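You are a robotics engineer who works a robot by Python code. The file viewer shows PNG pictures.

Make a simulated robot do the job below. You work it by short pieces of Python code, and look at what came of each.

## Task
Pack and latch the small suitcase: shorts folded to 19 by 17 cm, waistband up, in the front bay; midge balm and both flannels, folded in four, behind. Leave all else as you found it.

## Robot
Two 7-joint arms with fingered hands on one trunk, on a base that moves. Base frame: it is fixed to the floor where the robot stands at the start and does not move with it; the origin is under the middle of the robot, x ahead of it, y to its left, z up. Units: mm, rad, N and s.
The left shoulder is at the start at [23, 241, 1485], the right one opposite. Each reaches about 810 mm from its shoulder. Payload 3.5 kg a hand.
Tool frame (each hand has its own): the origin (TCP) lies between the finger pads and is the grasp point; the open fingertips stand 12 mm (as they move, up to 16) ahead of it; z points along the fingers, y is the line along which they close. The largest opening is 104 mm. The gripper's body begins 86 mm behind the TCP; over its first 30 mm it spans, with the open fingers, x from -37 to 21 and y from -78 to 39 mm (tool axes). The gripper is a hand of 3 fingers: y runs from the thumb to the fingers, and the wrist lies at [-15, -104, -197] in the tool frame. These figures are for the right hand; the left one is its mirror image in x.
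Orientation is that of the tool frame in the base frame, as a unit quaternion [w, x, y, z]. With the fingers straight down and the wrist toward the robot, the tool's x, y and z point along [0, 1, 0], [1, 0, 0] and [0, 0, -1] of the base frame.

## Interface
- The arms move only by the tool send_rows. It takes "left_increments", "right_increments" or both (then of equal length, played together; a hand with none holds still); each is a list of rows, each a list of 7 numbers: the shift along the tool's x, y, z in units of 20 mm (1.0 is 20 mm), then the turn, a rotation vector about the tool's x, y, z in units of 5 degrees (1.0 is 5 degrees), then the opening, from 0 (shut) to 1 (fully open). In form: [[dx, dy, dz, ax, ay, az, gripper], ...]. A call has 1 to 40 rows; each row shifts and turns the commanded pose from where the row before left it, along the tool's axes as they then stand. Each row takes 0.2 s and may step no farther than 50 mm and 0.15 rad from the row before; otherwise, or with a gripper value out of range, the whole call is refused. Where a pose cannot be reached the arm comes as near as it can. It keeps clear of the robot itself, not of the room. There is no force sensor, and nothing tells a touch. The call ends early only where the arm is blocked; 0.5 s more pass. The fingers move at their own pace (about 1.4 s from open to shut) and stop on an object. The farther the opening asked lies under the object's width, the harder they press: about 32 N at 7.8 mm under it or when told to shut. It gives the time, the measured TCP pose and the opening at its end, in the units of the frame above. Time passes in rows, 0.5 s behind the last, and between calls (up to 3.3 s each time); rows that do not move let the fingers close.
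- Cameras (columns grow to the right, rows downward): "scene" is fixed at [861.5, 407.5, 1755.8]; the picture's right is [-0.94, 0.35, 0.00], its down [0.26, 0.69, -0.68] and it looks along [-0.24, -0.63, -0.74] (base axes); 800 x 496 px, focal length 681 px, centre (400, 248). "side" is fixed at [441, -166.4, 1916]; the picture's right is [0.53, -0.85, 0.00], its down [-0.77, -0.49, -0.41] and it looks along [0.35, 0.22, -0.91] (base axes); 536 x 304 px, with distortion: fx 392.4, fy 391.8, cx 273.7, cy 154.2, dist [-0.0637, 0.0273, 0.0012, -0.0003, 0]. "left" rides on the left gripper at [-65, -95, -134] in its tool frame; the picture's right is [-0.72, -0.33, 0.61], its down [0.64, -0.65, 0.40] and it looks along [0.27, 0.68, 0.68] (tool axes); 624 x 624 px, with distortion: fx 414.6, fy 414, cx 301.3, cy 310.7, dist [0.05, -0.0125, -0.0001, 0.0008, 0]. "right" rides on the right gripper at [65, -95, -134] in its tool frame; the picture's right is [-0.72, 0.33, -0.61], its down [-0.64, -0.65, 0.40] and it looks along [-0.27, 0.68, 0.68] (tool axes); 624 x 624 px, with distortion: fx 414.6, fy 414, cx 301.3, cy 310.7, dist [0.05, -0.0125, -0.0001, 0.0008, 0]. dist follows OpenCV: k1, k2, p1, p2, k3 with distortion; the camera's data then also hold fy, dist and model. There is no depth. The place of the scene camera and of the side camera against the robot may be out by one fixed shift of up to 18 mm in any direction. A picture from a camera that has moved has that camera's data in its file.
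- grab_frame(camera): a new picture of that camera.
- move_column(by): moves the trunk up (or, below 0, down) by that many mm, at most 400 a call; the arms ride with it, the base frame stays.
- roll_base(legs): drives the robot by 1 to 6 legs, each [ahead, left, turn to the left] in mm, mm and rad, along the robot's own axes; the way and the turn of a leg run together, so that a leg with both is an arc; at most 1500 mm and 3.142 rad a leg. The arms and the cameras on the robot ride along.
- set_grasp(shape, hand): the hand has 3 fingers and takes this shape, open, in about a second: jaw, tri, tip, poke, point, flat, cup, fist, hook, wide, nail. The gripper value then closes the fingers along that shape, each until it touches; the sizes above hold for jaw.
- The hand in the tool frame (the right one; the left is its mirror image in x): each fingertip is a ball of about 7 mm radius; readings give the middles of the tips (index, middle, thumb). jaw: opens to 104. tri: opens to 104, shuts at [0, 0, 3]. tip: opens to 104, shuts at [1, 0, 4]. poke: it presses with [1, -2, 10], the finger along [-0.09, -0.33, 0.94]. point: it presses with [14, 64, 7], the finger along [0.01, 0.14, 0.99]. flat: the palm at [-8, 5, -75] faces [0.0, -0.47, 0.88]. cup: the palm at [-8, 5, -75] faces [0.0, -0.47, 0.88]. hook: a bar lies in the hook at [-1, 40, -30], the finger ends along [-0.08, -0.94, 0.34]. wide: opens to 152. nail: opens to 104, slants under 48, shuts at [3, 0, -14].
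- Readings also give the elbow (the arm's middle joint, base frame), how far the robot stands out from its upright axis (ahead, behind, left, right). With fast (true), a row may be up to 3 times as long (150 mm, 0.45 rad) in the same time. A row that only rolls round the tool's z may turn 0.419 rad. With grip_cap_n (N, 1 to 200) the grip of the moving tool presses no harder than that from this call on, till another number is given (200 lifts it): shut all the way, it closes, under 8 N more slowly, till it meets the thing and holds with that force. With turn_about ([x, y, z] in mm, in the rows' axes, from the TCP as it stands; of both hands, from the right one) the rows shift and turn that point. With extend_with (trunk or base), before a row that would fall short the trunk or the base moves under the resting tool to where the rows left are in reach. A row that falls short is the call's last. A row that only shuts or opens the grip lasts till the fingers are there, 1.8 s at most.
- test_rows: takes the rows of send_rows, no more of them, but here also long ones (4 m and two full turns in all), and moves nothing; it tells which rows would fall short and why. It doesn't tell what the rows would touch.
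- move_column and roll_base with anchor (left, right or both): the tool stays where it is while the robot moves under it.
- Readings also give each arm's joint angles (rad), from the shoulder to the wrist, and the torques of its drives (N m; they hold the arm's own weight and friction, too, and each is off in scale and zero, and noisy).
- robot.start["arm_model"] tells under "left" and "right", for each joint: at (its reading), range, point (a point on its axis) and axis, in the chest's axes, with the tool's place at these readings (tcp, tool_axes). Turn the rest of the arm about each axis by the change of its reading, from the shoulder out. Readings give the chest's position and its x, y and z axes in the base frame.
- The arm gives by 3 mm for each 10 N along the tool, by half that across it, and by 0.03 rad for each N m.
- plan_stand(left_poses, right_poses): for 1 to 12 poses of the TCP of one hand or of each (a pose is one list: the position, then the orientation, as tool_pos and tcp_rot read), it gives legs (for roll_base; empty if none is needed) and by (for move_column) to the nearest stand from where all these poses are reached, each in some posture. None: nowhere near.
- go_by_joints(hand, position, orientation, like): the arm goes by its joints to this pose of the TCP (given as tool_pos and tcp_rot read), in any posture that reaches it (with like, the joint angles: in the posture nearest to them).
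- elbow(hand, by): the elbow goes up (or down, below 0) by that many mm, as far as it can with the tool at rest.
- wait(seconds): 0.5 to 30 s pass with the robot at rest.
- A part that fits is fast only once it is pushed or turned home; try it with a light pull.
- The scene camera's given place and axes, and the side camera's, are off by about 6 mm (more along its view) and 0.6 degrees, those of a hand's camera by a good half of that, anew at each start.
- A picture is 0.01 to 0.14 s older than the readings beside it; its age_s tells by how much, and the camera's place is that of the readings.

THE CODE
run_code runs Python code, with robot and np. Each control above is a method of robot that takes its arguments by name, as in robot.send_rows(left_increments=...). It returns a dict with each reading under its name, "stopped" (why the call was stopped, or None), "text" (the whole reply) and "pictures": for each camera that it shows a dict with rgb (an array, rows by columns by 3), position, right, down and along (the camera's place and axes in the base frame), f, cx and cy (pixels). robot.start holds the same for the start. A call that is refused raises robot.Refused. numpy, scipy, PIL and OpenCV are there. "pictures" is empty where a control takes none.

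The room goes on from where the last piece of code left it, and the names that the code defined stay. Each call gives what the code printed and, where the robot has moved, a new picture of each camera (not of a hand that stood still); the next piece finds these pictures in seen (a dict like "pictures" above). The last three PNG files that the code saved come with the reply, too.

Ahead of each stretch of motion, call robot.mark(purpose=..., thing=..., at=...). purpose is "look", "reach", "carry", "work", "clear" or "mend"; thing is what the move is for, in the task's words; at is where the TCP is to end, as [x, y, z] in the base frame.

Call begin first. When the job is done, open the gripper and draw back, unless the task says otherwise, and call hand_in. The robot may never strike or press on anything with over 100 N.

Request:
begin()

```text
The code runs in /workdir/runs/start0.
time: 0.0
left_tool_pos: [551.1, 149.6, 1291.0]
left_tcp_rot: [0.0, 0.707, 0.707, 0.0]
left_width: 103.5
left_shape: jaw
left_fingertips: [[-6.9, 58.2, 3.2], [11.3, 58.9, 3.7], [0.3, -58.7, 2.0]]
left_joint angles: [0.864, 0.176, -0.438, 1.681, 0.251, -1.794, 0.461]
left_joint torques: [13.28, -0.04, 2.29, 3.93, -0.14, 0.65, 0.12]
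left_elbow: [266.8, 280.2, 1309.4]
right_tool_pos: [396.2, -258.9, 1113.5]
right_tcp_rot: [0.0, 0.708, 0.707, 0.0]
right_width: 103.8
right_shape: jaw
right_fingertips: [[6.3, 58.4, 3.1], [-11.2, 59.1, 5.1], [0.8, -58.1, 1.6]]
right_joint angles: [-0.014, 0.449, -0.157, 2.169, 0.244, -1.422, 0.374]
right_joint torques: [4.77, 3.24, 2.66, 4.81, -0.14, 0.57, 0.07]
right_elbow: [45.8, -368.8, 1211.9]
trunk travel left (down, up): [-579.0, 175.0]
robot x, y, heading: [-0.7, 0.5, -0.003]
stands out: [626.0, 240.0, 346.0, 435.0]
chest position: [2.1, 0.2, 1484.8]
chest axes: [[1.0, 0.0, -0.0077], [0.0, 1.0, 0.0], [0.0077, 0.0, 1.0]]
at 0 s; pictures: scene, right, left, side
```

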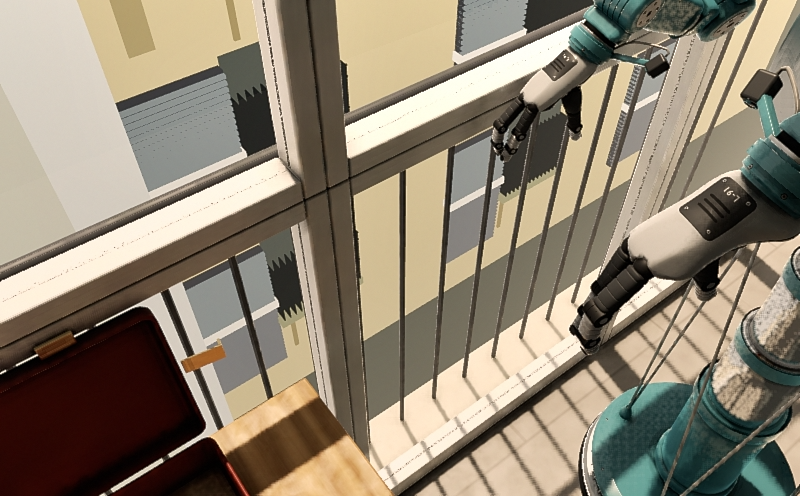

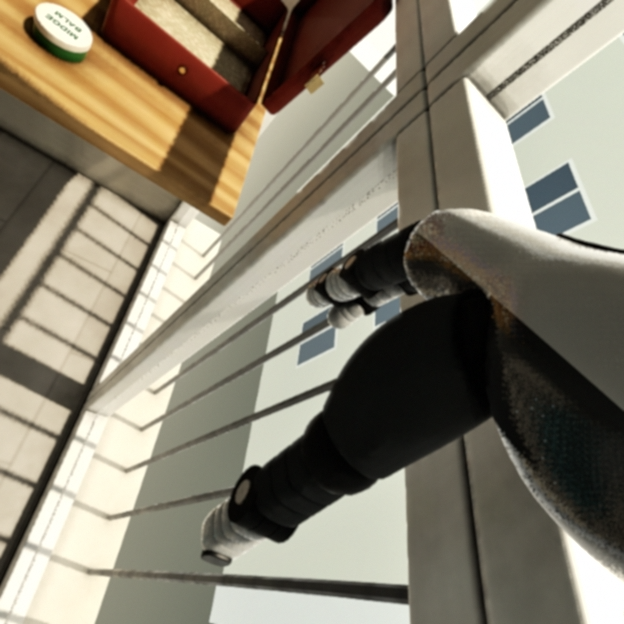

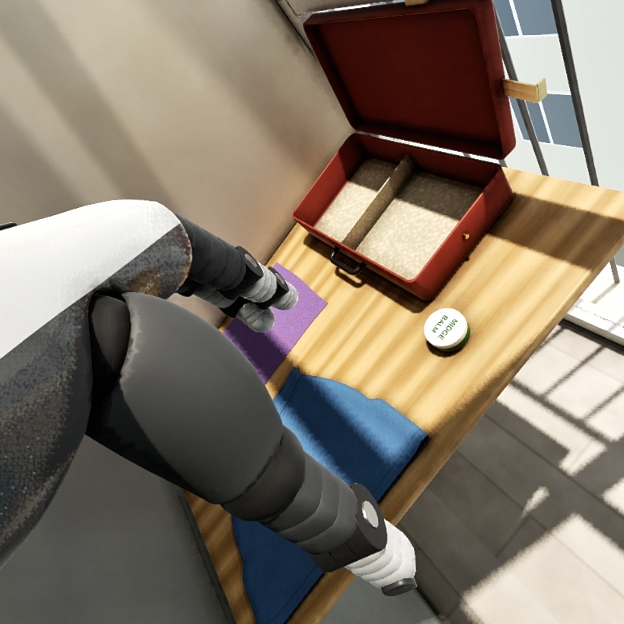

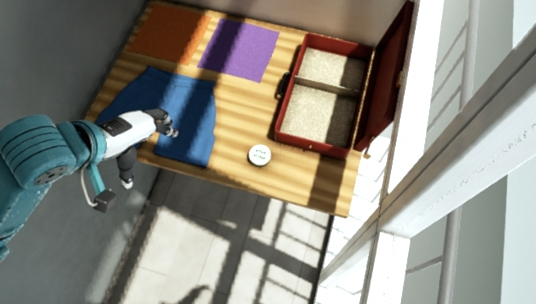

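```python
import numpy as np, cv2, json
from PIL import Image
S=robot.start
print(S.keys())
for k,p in S['pictures'].items():
    print(k,{a:(b if a!='rgb' else b.shape) for a,b in p.items()})
print(json.dumps(S['arm_model'],default=lambda o:np.array(o).tolist()))
def save(img,name,scale=1,box=None):
    im=Image.fromarray(img)
    if box: im=im.crop(box)
    im=im.resize((int(im.width*scale),int(im.height*scale)),Image.LANCZOS)
    im.save(name)
save(S['pictures']['side']['rgb'],'a.png',4,(70,0,430,230))
save(S['pictures']['left']['rgb'],'b.png',3,(200,0,624,400))
print([m for m in dir(robot) if not m.startswith('_')])
```

```text
dict_keys(['stopped', 'text', 'time', 'left_tool_pos', 'left_tcp_rot', 'left_width', 'left_shape', 'left_fingertips', 'left_joint angles', 'left_joint torques', 'left_elbow', 'right_tool_pos', 'right_tcp_rot', 'right_width', 'right_shape', 'right_fingertips', 'right_joint angles', 'right_joint torques', 'right_elbow', 'trunk travel left (down, up)', 'robot x, y, heading', 'stands out', 'chest position', 'chest axes', 'pictures', 'arm_model'])
scene {'position': array([ 861.5,  407.5, 1755.8]), 'right': array([-0.936,  0.352,  0.   ]), 'down': array([ 0.2594,  0.6897, -0.6761]), 'along': array([-0.238 , -0.6328, -0.7368]), 'f': 681.4, 'cx': 400.0, 'cy': 248.0, 'age_s': 0.019, 'rgb': (496, 800, 3)}
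right {'position': array([ 299.4, -194.5, 1245.9]), 'right': array([ 0.3263, -0.7193,  0.6134]), 'down': array([-0.6535, -0.6404, -0.4035]), 'along': array([ 0.683 , -0.2692, -0.679 ]), 'f': 414.6, 'cx': 301.3, 'cy': 310.7, 'fy': 414.0, 'dist': array([ 0.05  , -0.0125, -0.0001,  0.0008,  0.    ]), 'model': 'radial', 'age_s': 0.019, 'rgb': (624, 624, 3)}
left {'position': array([ 454.9,   84.2, 1425.1]), 'right': array([-0.3273, -0.7189, -0.6132]), 'down': array([-0.6522,  0.6414, -0.4039]), 'along': array([ 0.6837,  0.2678, -0.6788]), 'f': 414.6, 'cx': 301.3, 'cy': 310.7, 'fy': 414.0, 'dist': array([ 0.05  , -0.0125, -0.0001,  0.0008,  0.    ]), 'model': 'radial', 'age_s': 0.036, 'rgb': (624, 624, 3)}
side {'position': array([ 441. , -166.4, 1916. ]), 'right': array([ 0.5329, -0.8462,  0.    ]), 'down': array([-0.772 , -0.4862, -0.4095]), 'along': array([ 0.3465,  0.2182, -0.9123]), 'f': 392.4, 'cx': 273.7, 'cy': 154.2, 'fy': 391.8, 'dist': array([-0.0637,  0.0273,  0.0012, -0.0003,  0.    ]), 'model': 'radial', 'age_s': 0.021, 'rgb': (304, 536, 3)}
{"left": {"at": [0.86307, 0.1761, -0.43773, 1.68128, 0.25203, -1.79402, 0.46129], "range": [[-1.15192, 2.96706], [-0.40143, 2.56563], [-2.56563, 2.56563], [0.03491, 2.51327], [-2.86234, 2.86234], [-2.00713, 2.00713], [-3.00197, 3.00197]], "point": [[20.0, 173.5, 0.0], [20.0, 240.5, 0.0], [87.7, 256.4, -57.9], [264.2, 281.4, -174.7], [337.3, 246.4, -127.9], [443.1, 164.2, 5.8], [476.6, 164.2, -37.8]], "axis": [[0.0, -1.0, 0.0], [0.6501, 0.0, 0.7598], [-0.7481, -0.1752, 0.6401], [-0.155, -0.8917, -0.4252], [-0.5588, 0.434, -0.7066], [-0.3533, -0.8955, -0.2707], [-0.6079, -0.0001, 0.794]], "slides": [false, false, false, false, false, false, false], "tcp": [549.1, 149.1, -190.6], "tool_axes": [[-0.0001, 1.0, 0.0001], [1.0, 0.0001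, 0.0077], [0.0077, 0.0001, -1.0]]}, "right": {"at": [-0.01326, 0.44803, -0.15691, 2.17014, 0.2447, -1.42157, 0.37315], "range": [[-1.15192, 2.96706], [-0.40143, 2.56563], [-2.56563, 2.56563], [0.03491, 2.51327], [-2.86234, 2.86234], [-2.00713, 2.00713], [-3.00197, 3.00197]], "point": [[20.0, -173.5, 0.0], [20.0, -240.5, 0.0], [18.9, -279.7, -81.5], [44.8, -367.1, -274.1], [133.6, -343.0, -257.5], [289.2, -274.7, -173.8], [322.6, -274.7, -217.5]], "axis": [[0.0, -1.0, 0.0], [-0.9999, 0.0, 0.0132], [-0.0119, -0.4331, -0.9013], [0.162, -0.8903, 0.4257], [0.8214, 0.3607, 0.4417], [0.2896, -0.9311, 0.2217], [0.6079, 0.0001, -0.794]], "slides": [false, false, false, false, false, false, false], "tcp": [395.1, -259.6, -370.3], "tool_axes": [[-0.0002, 1.0, -0.0001], [1.0, 0.0002, 0.0077], [0.0077, -0.0001, -1.0]]}}
['Refused', 'start']
at 0 s; pictures: a.png, b.png
```

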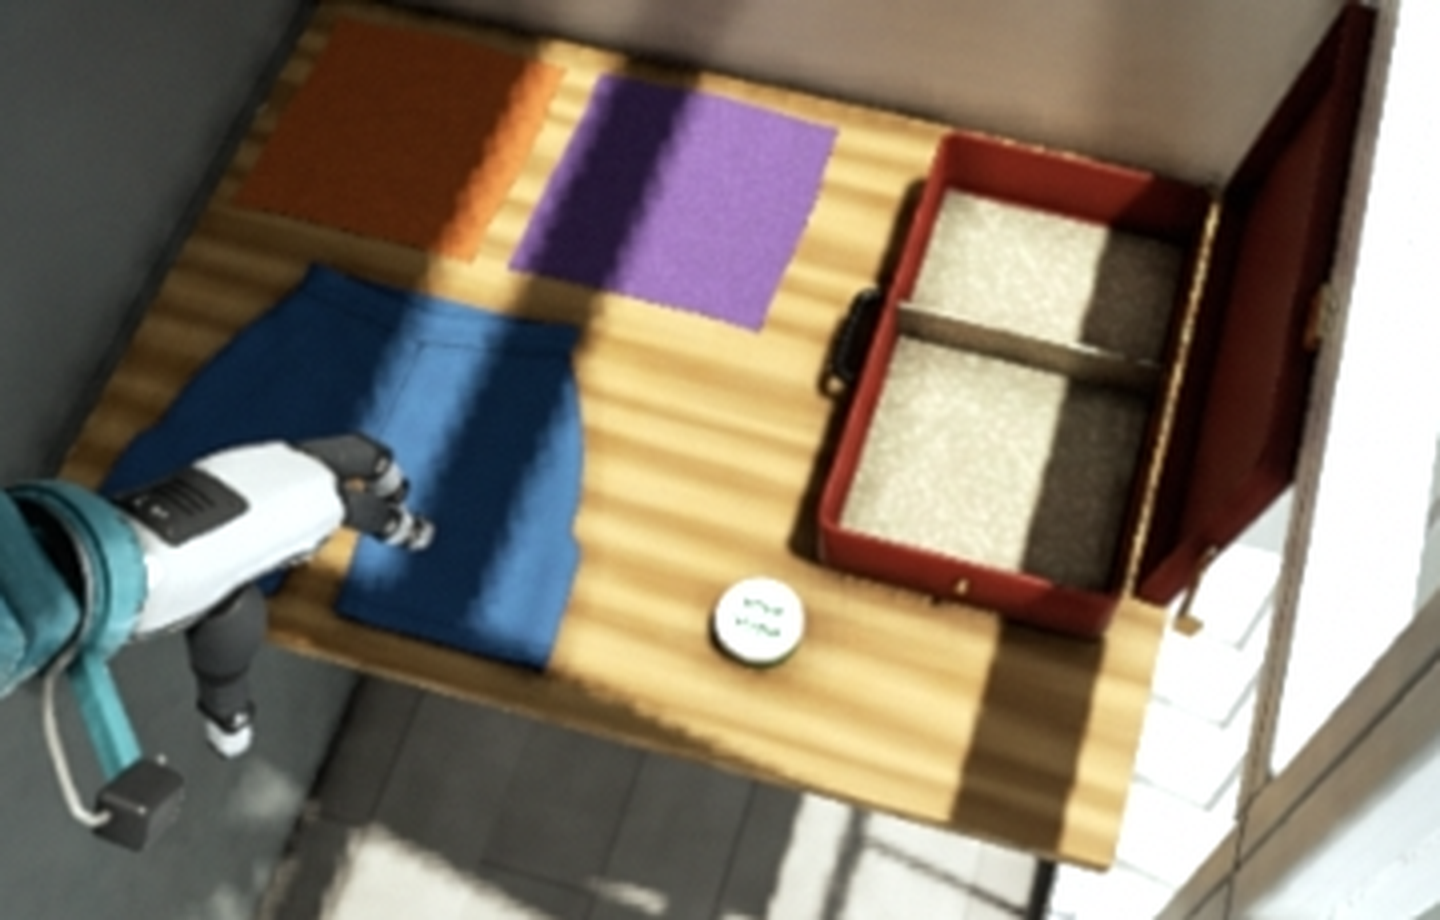

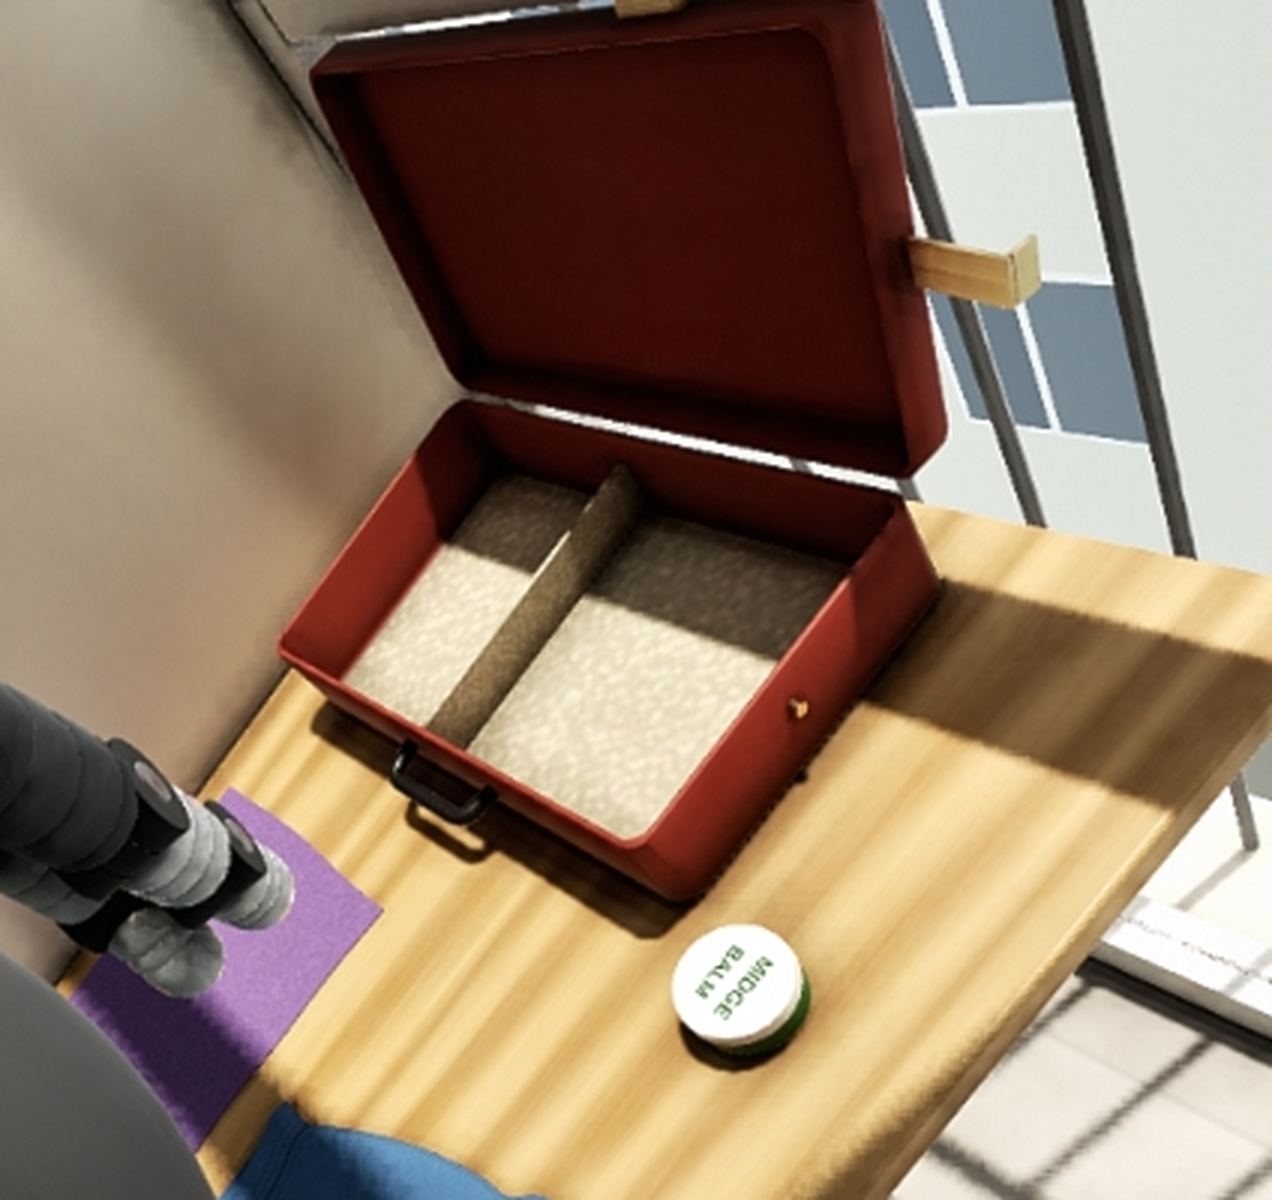

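```python
from scipy.spatial.transform import Rotation as Rot
np.set_printoptions(precision=1,suppress=True,linewidth=160)
def Kd(p):
    K=np.array([[p['f'],0,p['cx']],[0,p.get('fy',p['f']),p['cy']],[0,0,1.]])
    d=np.array(p.get('dist',np.zeros(5)),float)
    return K,d
def Rc(p): return np.array([p['right'],p['down'],p['along']],float)
def ray(p,uv):
    K,d=Kd(p)
    x=cv2.undistortPoints(np.array([[uv]],float),K,d)[0,0]
    v=Rc(p).T@np.array([x[0],x[1],1.]); return np.array(p['position'],float),v/np.linalg.norm(v)
def onz(p,uv,z):
    o,v=ray(p,uv); return o+v*(z-o[2])/v[2]
def proj(p,X):
    K,d=Kd(p); X=np.atleast_2d(np.array(X,float))
    Y=(X-p['position'])@Rc(p).T
    uv,_=cv2.projectPoints(Y,np.zeros(3),np.zeros(3),K,d)
    return uv[:,0].squeeze()
def tri(*obs):
    A=np.zeros((3,3));b=np.zeros(3);rs=[]
    for p,uv in obs:
        o,v=ray(p,uv);M=np.eye(3)-np.outer(v,v);A+=M;b+=M@o;rs.append((o,M))
    X=np.linalg.solve(A,b)
    return X,np.array([np.linalg.norm(M@(X-o)) for o,M in rs])
from PIL import ImageDraw
def crop(p,name,box,scale,grid=20,gamma=1.0,pts=None):
    img=p['rgb'] if isinstance(p,dict) else p
    if gamma!=1: img=(255*(img/255.)**gamma).astype(np.uint8)
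    im=Image.fromarray(img).crop(box); im=im.resize((int(im.width*scale),int(im.height*scale)),Image.BICUBIC)
    d=ImageDraw.Draw(im)
    if grid:
        for x in range((box[0]//grid+1)*grid,box[2],grid):
            X=(x-box[0]+.5)*scale; d.line([(X,0),(X,8)],fill=(255,255,0)); d.text((X+2,8),str(x),fill=(255,255,0))
            for y in range((box[1]//grid+1)*grid,box[3],grid):
                Y=(y-box[1]+.5)*scale; d.ellipse([X-1,Y-1,X+1,Y+1],fill=(0,255,255))
        for y in range((box[1]//grid+1)*grid,box[3],grid):
            Y=(y-box[1]+.5)*scale; d.line([(0,Y),(8,Y)],fill=(255,255,0)); d.text((10,Y-5),str(y),fill=(255,255,0))
    if pts is not None:
        for u,v in np.atleast_2d(pts):
            X=(u-box[0]+.5)*scale;Y=(v-box[1]+.5)*scale; d.ellipse([X-3,Y-3,X+3,Y+3],outline=(255,0,255))
    im.save(name)
P0=S['pictures']
crop(P0['right'],'a.png',(0,0,420,240),3.5,gamma=0.7)
crop(P0['scene'],'b.png',(0,280,420,496),3.5,gamma=0.6)
crop(P0['left'],'c.png',(170,0,624,624),2.3,gamma=0.8)
```

```text
at 0 s; pictures: a.png, b.png, c.png
```

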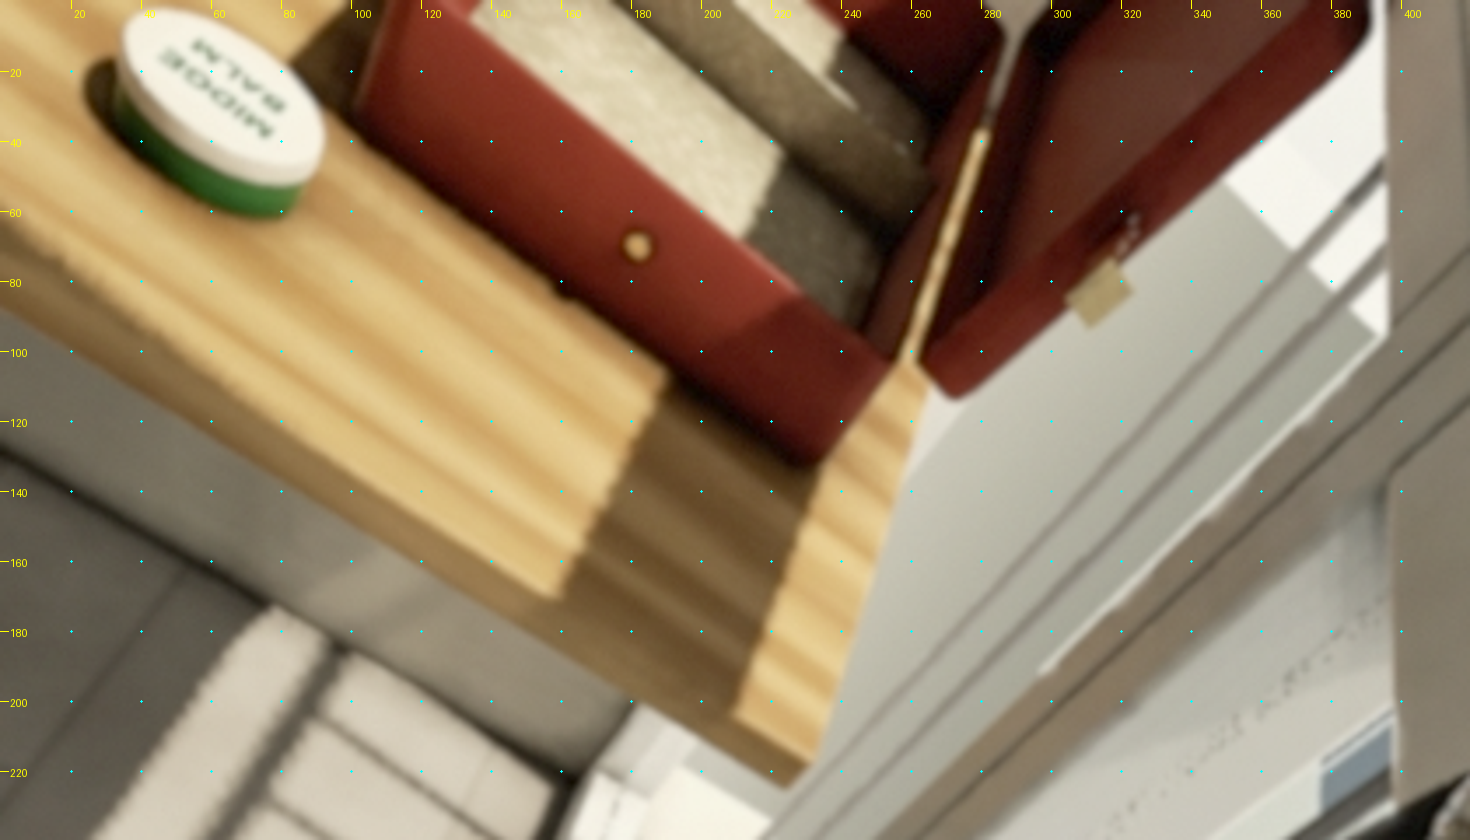

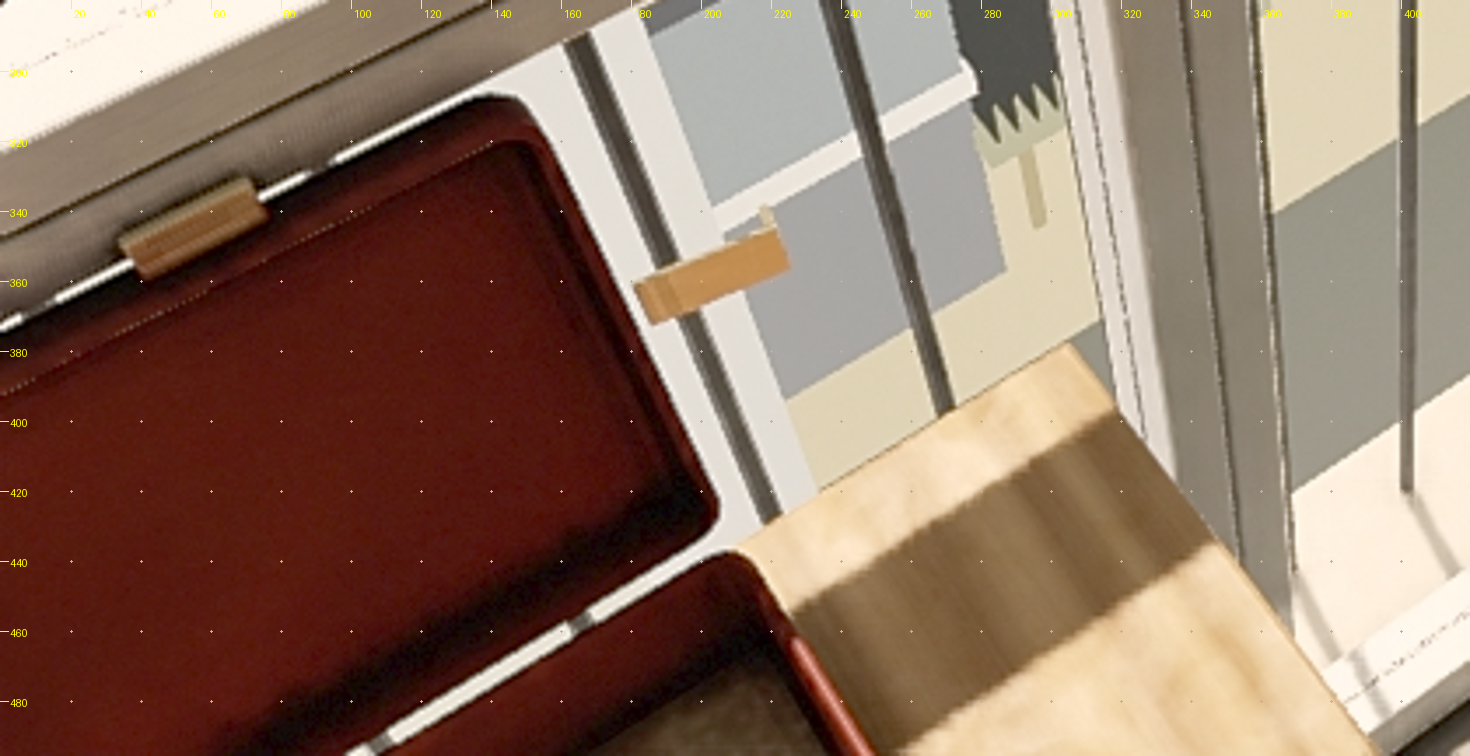

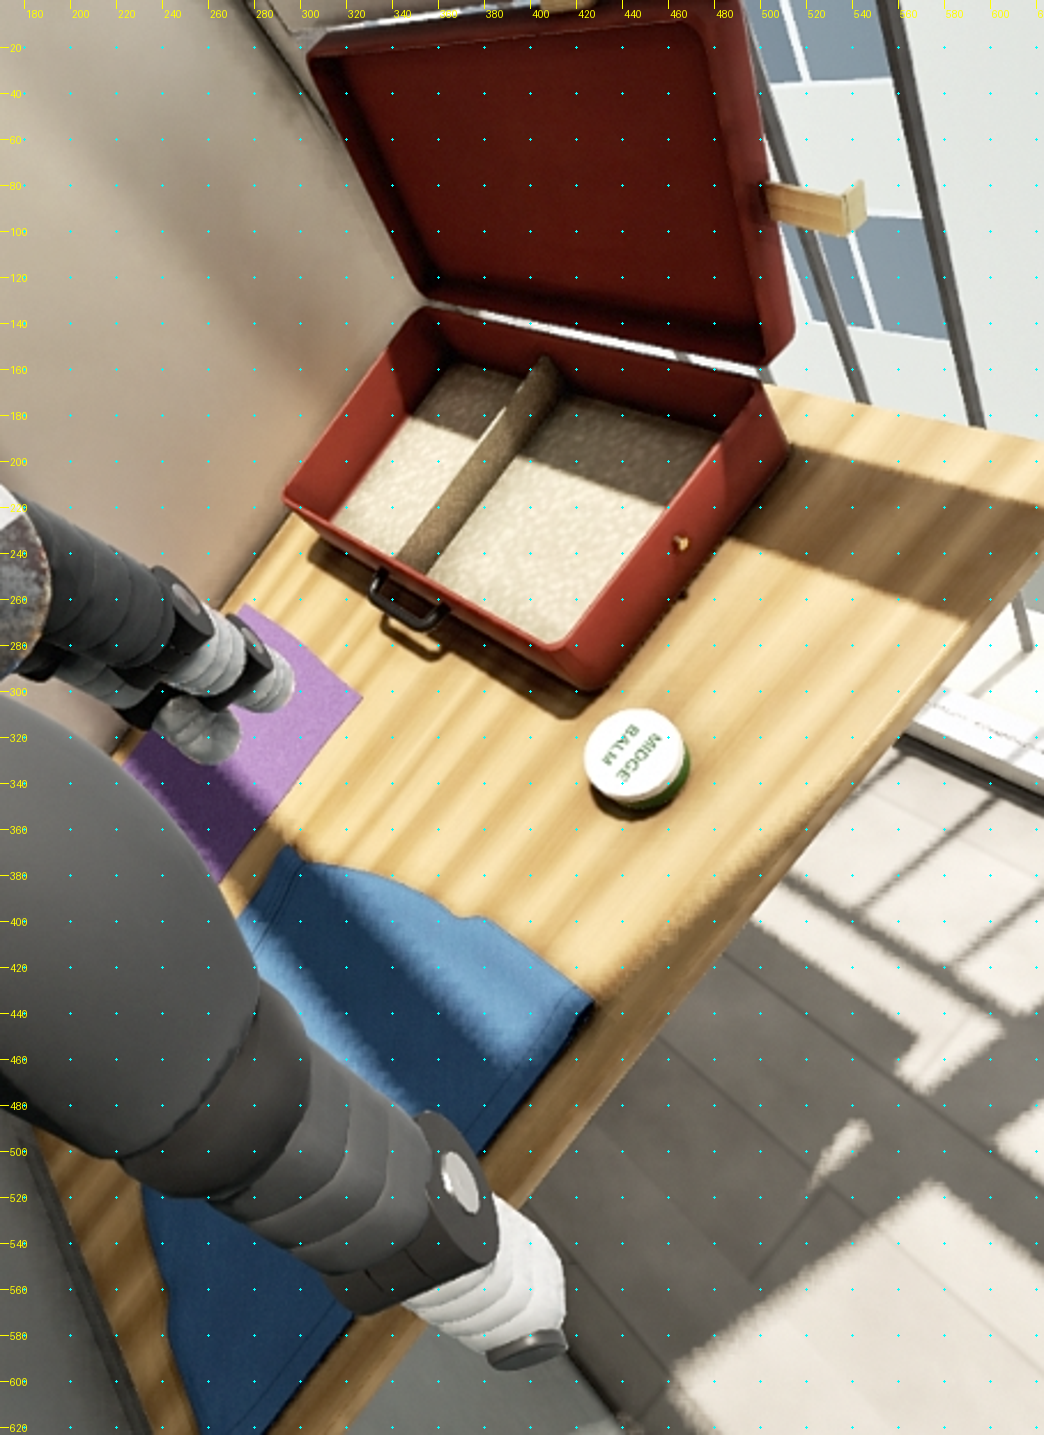

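```python
L,R,SD,SC=P0['left'],P0['right'],P0['side'],P0['scene']
def sd(x,y): return (70+x/4-.5,y/4-.5)
print('balm top',tri((L,(445.5,328.5)),(R,(63.5,26)),(SD,sd(759,619))))
print('balm top LR',tri((L,(445.5,328.5)),(R,(63.5,26))))
print('stud',tri((L,(466,236)),(R,(181.5,70)),(SD,sd(962,588))))
print('stud LR',tri((L,(466,236)),(R,(181.5,70))))
print('table corner',tri((R,(233,217)),(SD,sd(1113,866)),(SC,(305,377))))
print('table corner',tri((R,(233,217)),(SC,(305,377))))
print('purple corner',tri((L,(327,303)),(SD,sd(760,333))))
print('purple corner far',tri((L,(276,262)),(SD,sd(838,129))))
print('shorts waist R',tri((L,(294.5,366.5)),(SD,sd(578,326))))
print('shorts hem R',tri((L,(427.5,436)),(SD,sd(546,668))))
print('hasp end',tri((L,(538,93)),(SC,(223,350)),(R,(311,88))))
print('hasp tip',tri((L,(545.5,87)),(SC,(220,343)),(R,(318,78))))
crop(SD,'a.png',(70,0,270,190),7,grid=10,gamma=0.6)
crop(SD,'b.png',(240,0,440,230),6,grid=10,gamma=0.7)
```

```text
balm top (array([824.9, 122.2, 823.1]), array([11. ,  2.6, 11.5]))
balm top LR (array([810.7, 113.2, 833.7]), array([2.5, 2.5]))
stud (array([921.8,   1.7, 844.3]), array([ 8.6,  1.9, 10.3]))
stud LR (array([909.7,  -3.7, 851.2]), array([0.2, 0.2]))
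table corner (array([ 801.7, -194.3,  807.5]), array([ 6.9, 10.2,  4.7]))
table corner (array([ 797.2, -198.8,  804.6]), array([0.1, 0.1]))
purple corner (array([1070.4,  282.5,  784.1]), array([7.4, 7.4]))
purple corner far (array([1298.3,  345. ,  786.7]), array([6.5, 6.5]))
shorts waist R (array([997.2, 421.6, 777.6]), array([8.7, 8.7]))
shorts hem R (array([713. , 248.7, 792.7]), array([10.5, 10.5]))
hasp end (array([ 902.8, -163.3,  985.9]), array([2.7, 0.9, 2.1]))
hasp tip (array([ 899.3, -165.4,  998.9]), array([5.9, 3.6, 4.1]))
at 0 s; pictures: a.png, b.png
```

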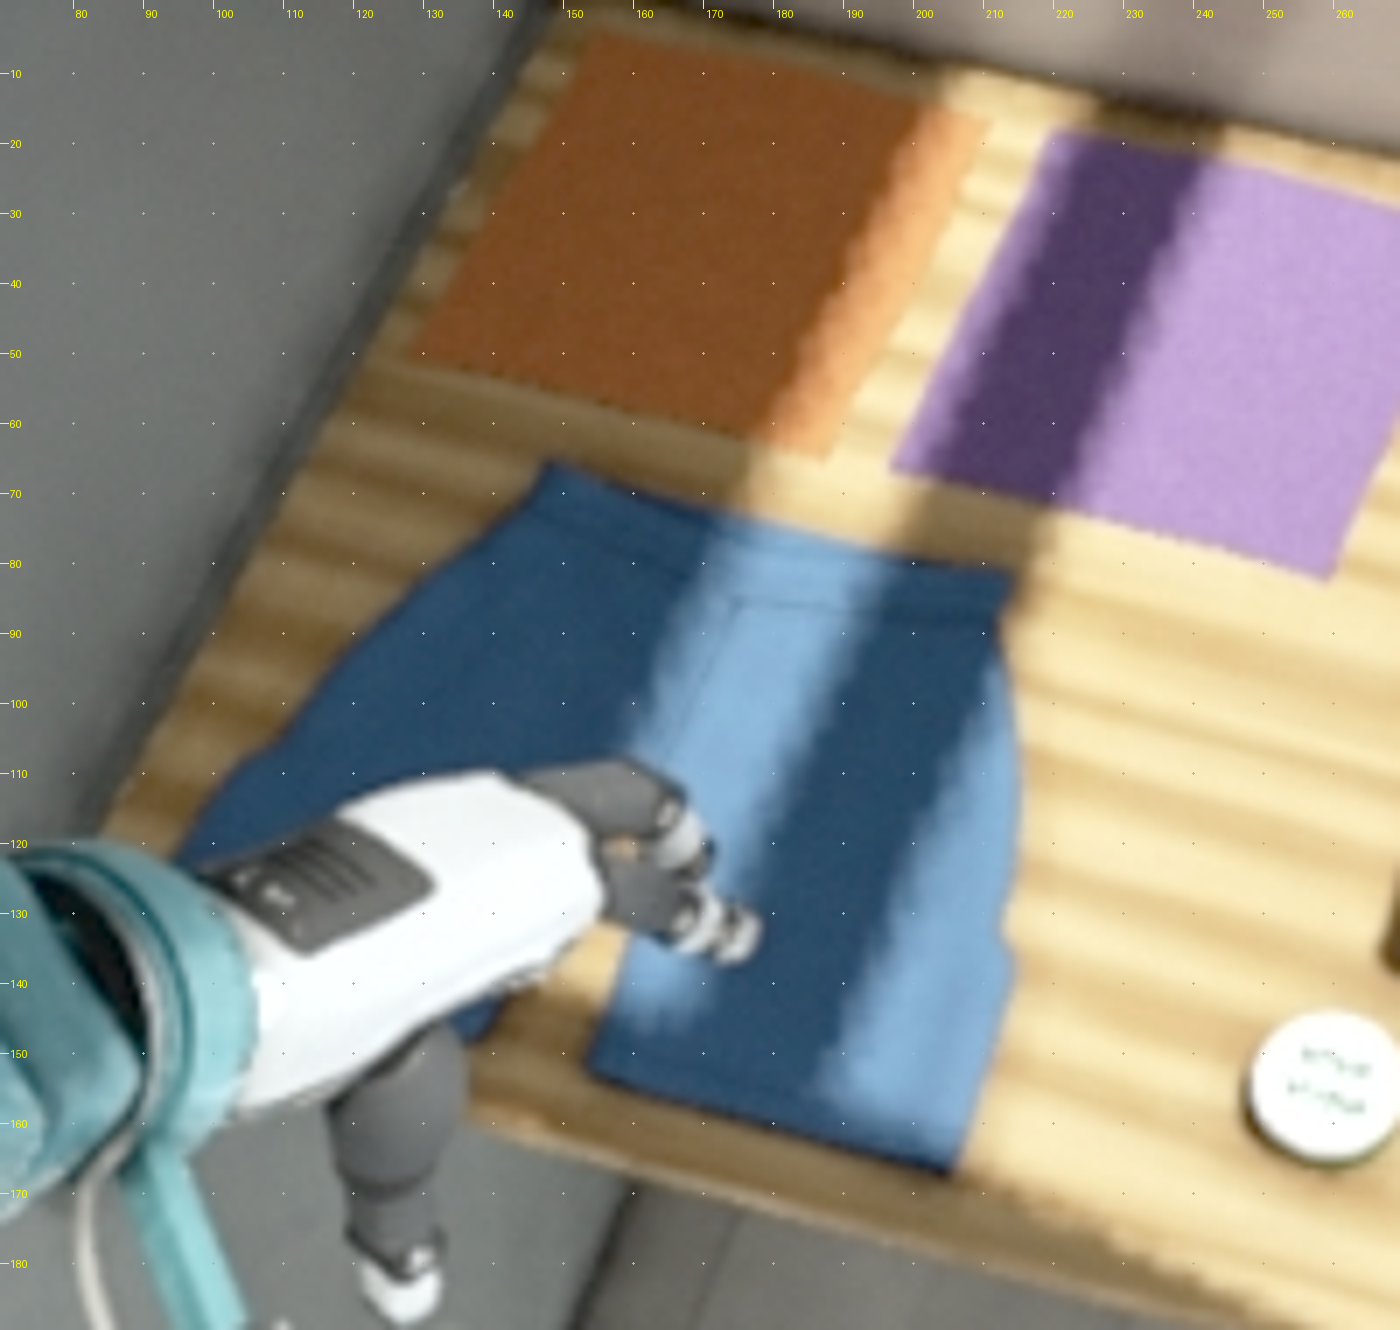

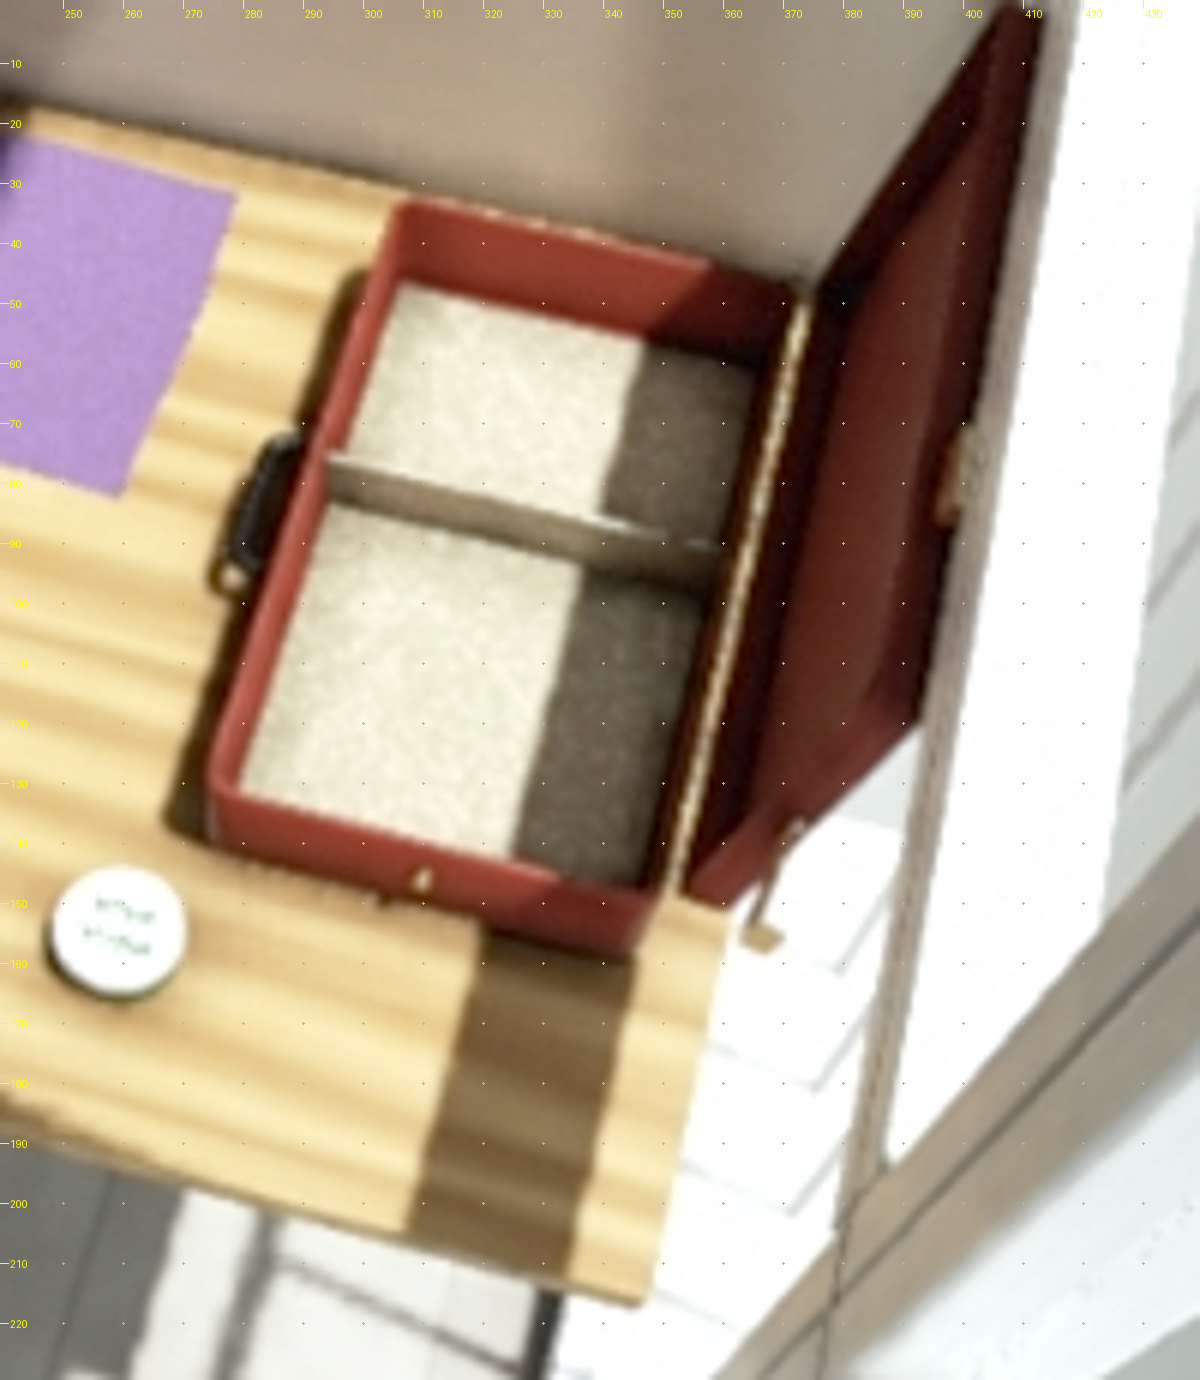

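```python
def qR(q): return Rot.from_quat([q[1],q[2],q[3],q[0]]).as_matrix()
def Rq(R):
    q=Rot.from_matrix(R).as_quat(); return [float(q[3]),float(q[0]),float(q[1]),float(q[2])]
def tips(r,h): return np.array(r[h+'_tool_pos'])+np.array(r[h+'_fingertips'])@qR(r[h+'_tcp_rot']).T
tl,tr=tips(S,'left'),tips(S,'right')
print(tl,tr)
print(proj(SD,tl),proj(SC,tl),proj(SC,tr),proj(L,tl),proj(R,tr),sep='\n')
crop(SD,'a.png',(100,100,200,200),10,grid=10,gamma=0.7,pts=proj(SD,tl))
crop(SC,'b.png',(470,70,740,370),4,grid=10,gamma=0.7,pts=np.vstack([proj(SC,tl),proj(SC,tr)]))
crop(L,'c.png',(200,240,440,620),3,grid=10,gamma=0.7,pts=proj(L,tl))
```

```text
[[ 609.3  142.7 1287.8]
 [ 610.   160.9 1287.3]
 [ 492.4  149.9 1289. ]] [[ 454.6 -252.7 1110.4]
 [ 455.3 -270.2 1108.4]
 [ 338.1 -258.  1111.9]]
[[177.6 141.4]
 [169.9 136.4]
 [131.7 191.6]]
[[570.  329.4]
 [580.5 346.9]
 [691.9 296.3]]
[[502.2 162.3]
 [496.3 156.2]
 [570.8 141.5]]
[[285.1 295.8]
 [261.  317.7]
 [375.7 535.8]]
[[319.5 292.3]
 [340.8 314.6]
 [226.8 527.3]]
at 0 s; pictures: a.png, b.png, c.png
```

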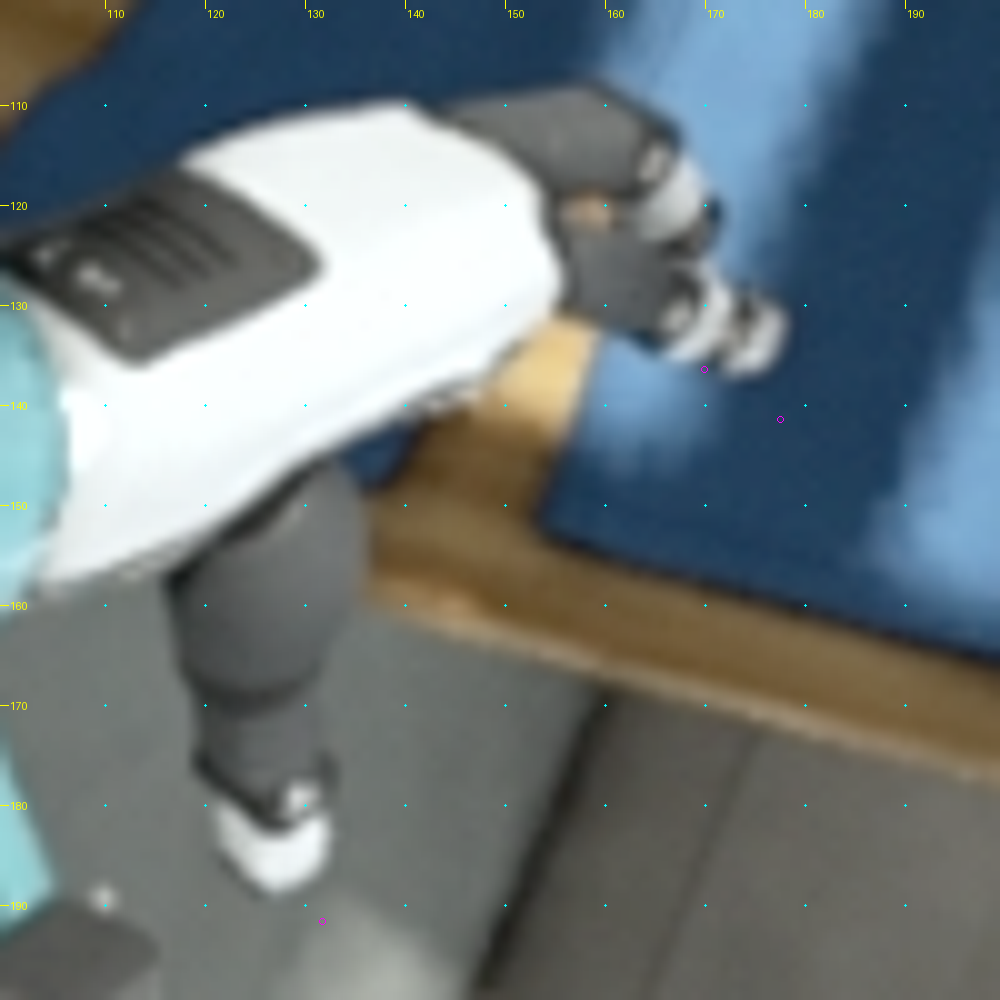

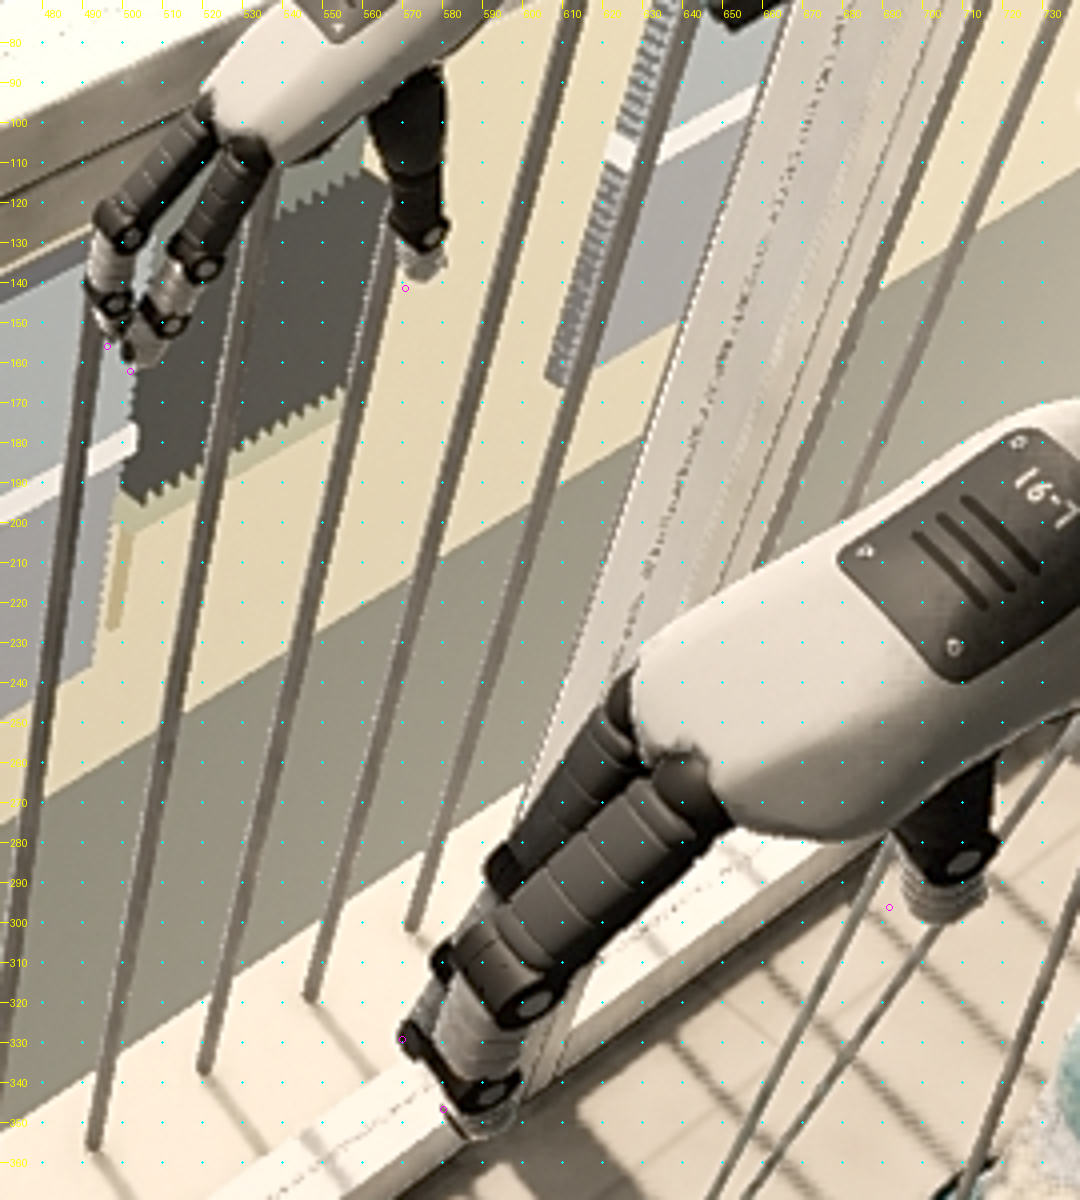

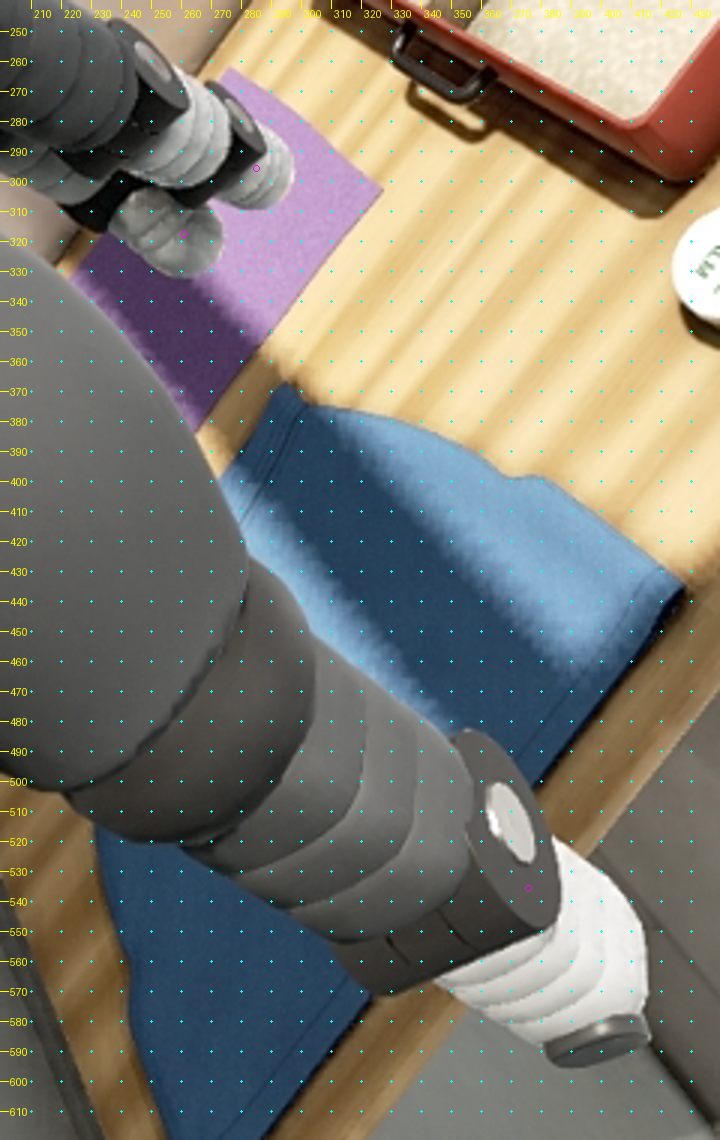

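```python
from scipy.optimize import least_squares
def adj(p,d):
    q=dict(p); Rm=Rc(p); U,_,Vt=np.linalg.svd(Rm); Rm=U@Vt
    Rn=Rot.from_rotvec(d[3:6]).as_matrix()@Rm
    q['position']=np.array(p['position'],float)+Rm.T@d[:3]
    q['right'],q['down'],q['along']=Rn
    return q
obs={ # name: (on table?, {cam:uv})
 'balm':(0,{'left':(445.5,328.5),'right':(63.5,26.5),'side':(259.2,154.3)}),
 'stud':(0,{'left':(466,236),'right':(181.5,70),'side':(310,146.5)}),
 'tc':(1,{'right':(233,217),'side':(347.3,216.5),'scene':(305,377)}),
 'p1':(1,{'left':(327,303),'side':(259.7,82.7)}),
 'p2':(1,{'left':(275.5,262),'side':(279,32)}),
 'w1':(2,{'left':(294.5,366.5),'side':(214.7,81.2)}),
 'h1':(2,{'left':(427.5,435),'side':(206,166.8)}),
 'notch':(2,{'left':(370,398),'side':(212.6,133)}),
 'hasp':(0,{'left':(537.5,102),'scene':(225,356),'right':(304,85),'side':(362.5,155.7)}),
}
known=[(tl[0],'side',(173.5,133),1.5),(tl[2],'side',(127,183),2),(tl[1],'scene',(591,346),4),(tl[2],'scene',(705,291),4),(tr[0],'scene',(506,156),3),(tr[2],'scene',(574.5,134),3),(tl[0],'left',(284,296),3),(tl[1],'left',(261,319),3)]
cams=['left','right','side','scene']
X0=np.array([tri(*[(P0[c],uv) for c,uv in o[1].items()])[0] for o in obs.values()])
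def res(x,ret=False):
    d=x[:24].reshape(4,6); sh=x[24:27]; zt=x[27]; X=x[28:].reshape(-1,3)
    C={c:adj(P0[c],d[i]) for i,c in enumerate(cams)}
    for c in ('side','scene'): C[c]['position']=C[c]['position']+sh
    if ret: return C,zt,X
    r=[]
    for i,c in enumerate(cams):
        s=0.55 if i<2 else 1
        r+=list(d[i,:3]/(np.array([3,3,5])*s))+list(d[i,3:]/(0.006*s))
    r+=list(sh/9)
    for Xi,(t,o) in zip(X,obs.values()):
        for c,uv in o.items(): r+=list((proj(C[c],Xi)-uv)/0.7)
        if t: r.append((Xi[2]-zt-(0,0,4)[t])/(1,1,2)[t])
    for Xk,c,uv,s in known: r+=list((proj(C[c],Xk)-uv)/s)
    return np.array(r)
sol=least_squares(res,np.r_[np.zeros(27),800,X0.ravel()],x_scale='jac')
C0,ZT,X=res(sol.x,True)
print(sol.cost,ZT); print(sol.x[:24].reshape(4,6)*[1,1,1,57.3,57.3,57.3],sol.x[24:27])
for n,x in zip(obs,X): print(n,x)
cov=np.linalg.inv(sol.jac.T@sol.jac); print('sd zt',cov[27,27]**.5)
a=onz(C0['side'],(347.3,216.5),ZT); b=onz(C0['side'],(140,161),ZT); print(a,b,np.degrees(np.arctan2(-(b-a)[0],(b-a)[1])))
a2=onz(C0['side'],(148,0),ZT); b2=onz(C0['side'],(84,118),ZT); print(a2,b2,np.degrees(np.arctan2((a2-b2)[1],(a2-b2)[0])))
a3=onz(C0['side'],(205,8.5),ZT); b3=onz(C0['side'],(305,31),ZT); print(a3,b3,np.degrees(np.arctan2(-(a3-b3)[0],(a3-b3)[1])))
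```

```text
11.730158036789474 804.4907460423914
[[-0.2 -0.4  6.1 -0.   0.   0. ]
 [ 0.2  0.3 -2.9 -0.   0.   0. ]
 [ 0.2  1.6 -2.3  0.1  0.2  0. ]
 [-1.   1.3  2.4  0.2  0.  -0.2]] [ -3.4 -10.6 -12.7]
balm [814.2 115.6 831.9]
stud [911.7  -1.6 850.9]
tc [ 797.8 -197.7  804.4]
p1 [1047.8  268.9  804.5]
p2 [1270.4  331.   804.6]
w1 [969.9 396.2 808.5]
h1 [703.6 236.4 808.5]
notch [808.8 286.9 808.7]
hasp [ 899.6 -152.9  982.6]
sd zt 4.185215259868277
[ 797.  -197.3  804.5] [611.8 421.9 804.5] 16.651616599863054
[1139.5  835.5  804.5] [630.2 678.5 804.5] 17.128600377092248
[1218.2  623.1  804.5] [1322.2  251.8  804.5] 15.644345060181484
at 0 s; pictures: none, as the robot has not moved
```

```python
TH=np.radians(16.5); O=np.array([797.,-197.,0])
RT=Rot.from_euler('z',TH).as_matrix()   # table -> base
def B(u,v=None,z=None):
    p=np.array(u,float) if v is None else np.array([u,v,z],float)
    return p@RT.T+O
def T(p): return (np.array(p,float)-O)@RT
def top(p,name,ur,vr,z,s=1.2,gamma=0.7,grid=50,pts=None,ret=False):
    us=np.arange(ur[1],ur[0],-1/s); vs=np.arange(vr[1],vr[0],-1/s)
    U,V=np.meshgrid(us,vs,indexing='ij')
    Pw=B(np.stack([U,V,np.full_like(U,z)],-1).reshape(-1,3))
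    Y=(Pw-p['position'])@Rc(p).T
    x=Y[:,0]/Y[:,2];y=Y[:,1]/Y[:,2];r2=x*x+y*y;K,d=Kd(p)
    f=1+d[0]*r2+d[1]*r2*r2
    xd=x*f+2*d[2]*x*y+d[3]*(r2+2*x*x); yd=y*f+d[2]*(r2+2*y*y)+2*d[3]*x*y
    mx=K[0,0]*xd+K[0,2];my=K[1,1]*yd+K[1,2]; bad=(Y[:,2]<=0)|(r2>2.2); mx[bad]=-10
    img=cv2.remap(p['rgb'],mx.reshape(U.shape).astype(np.float32),my.reshape(U.shape).astype(np.float32),cv2.INTER_CUBIC)
    if ret: return img
    img=(255*(img/255.)**gamma).astype(np.uint8)
    im=Image.fromarray(img); d=ImageDraw.Draw(im)
    for u in range(int(np.ceil(ur[0]/grid))*grid,int(ur[1]),grid):
        y=(ur[1]-u)*s; d.text((2,y-5),str(u),fill=(255,255,0))
        for v in range(int(np.ceil(vr[0]/grid))*grid,int(vr[1]),grid):
            x=(vr[1]-v)*s; d.line([x-3,y,x+3,y],fill=(0,255,255)); d.line([x,y-3,x,y+3],fill=(0,255,255))
    for v in range(int(np.ceil(vr[0]/grid))*grid,int(vr[1]),grid):
        d.text(((vr[1]-v)*s-8,2),str(v),fill=(255,255,0))
    if pts is not None:
        for q in np.atleast_2d(pts):
            x=(vr[1]-q[1])*s;y=(ur[1]-q[0])*s; d.ellipse([x-3,y-3,x+3,y+3],outline=(255,0,255))
    if name: im.save(name)
    return im
top(C0['side'],'a.png',(-80,720),(-120,960),ZT+2,s=1.4)
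top(C0['left'],'b.png',(-80,720),(-120,960),ZT+2,s=1.4)
print(T([0,0,0]))
```

```text
[-708.2  415.2    0. ]
at 0 s; pictures: a.png, b.png
```

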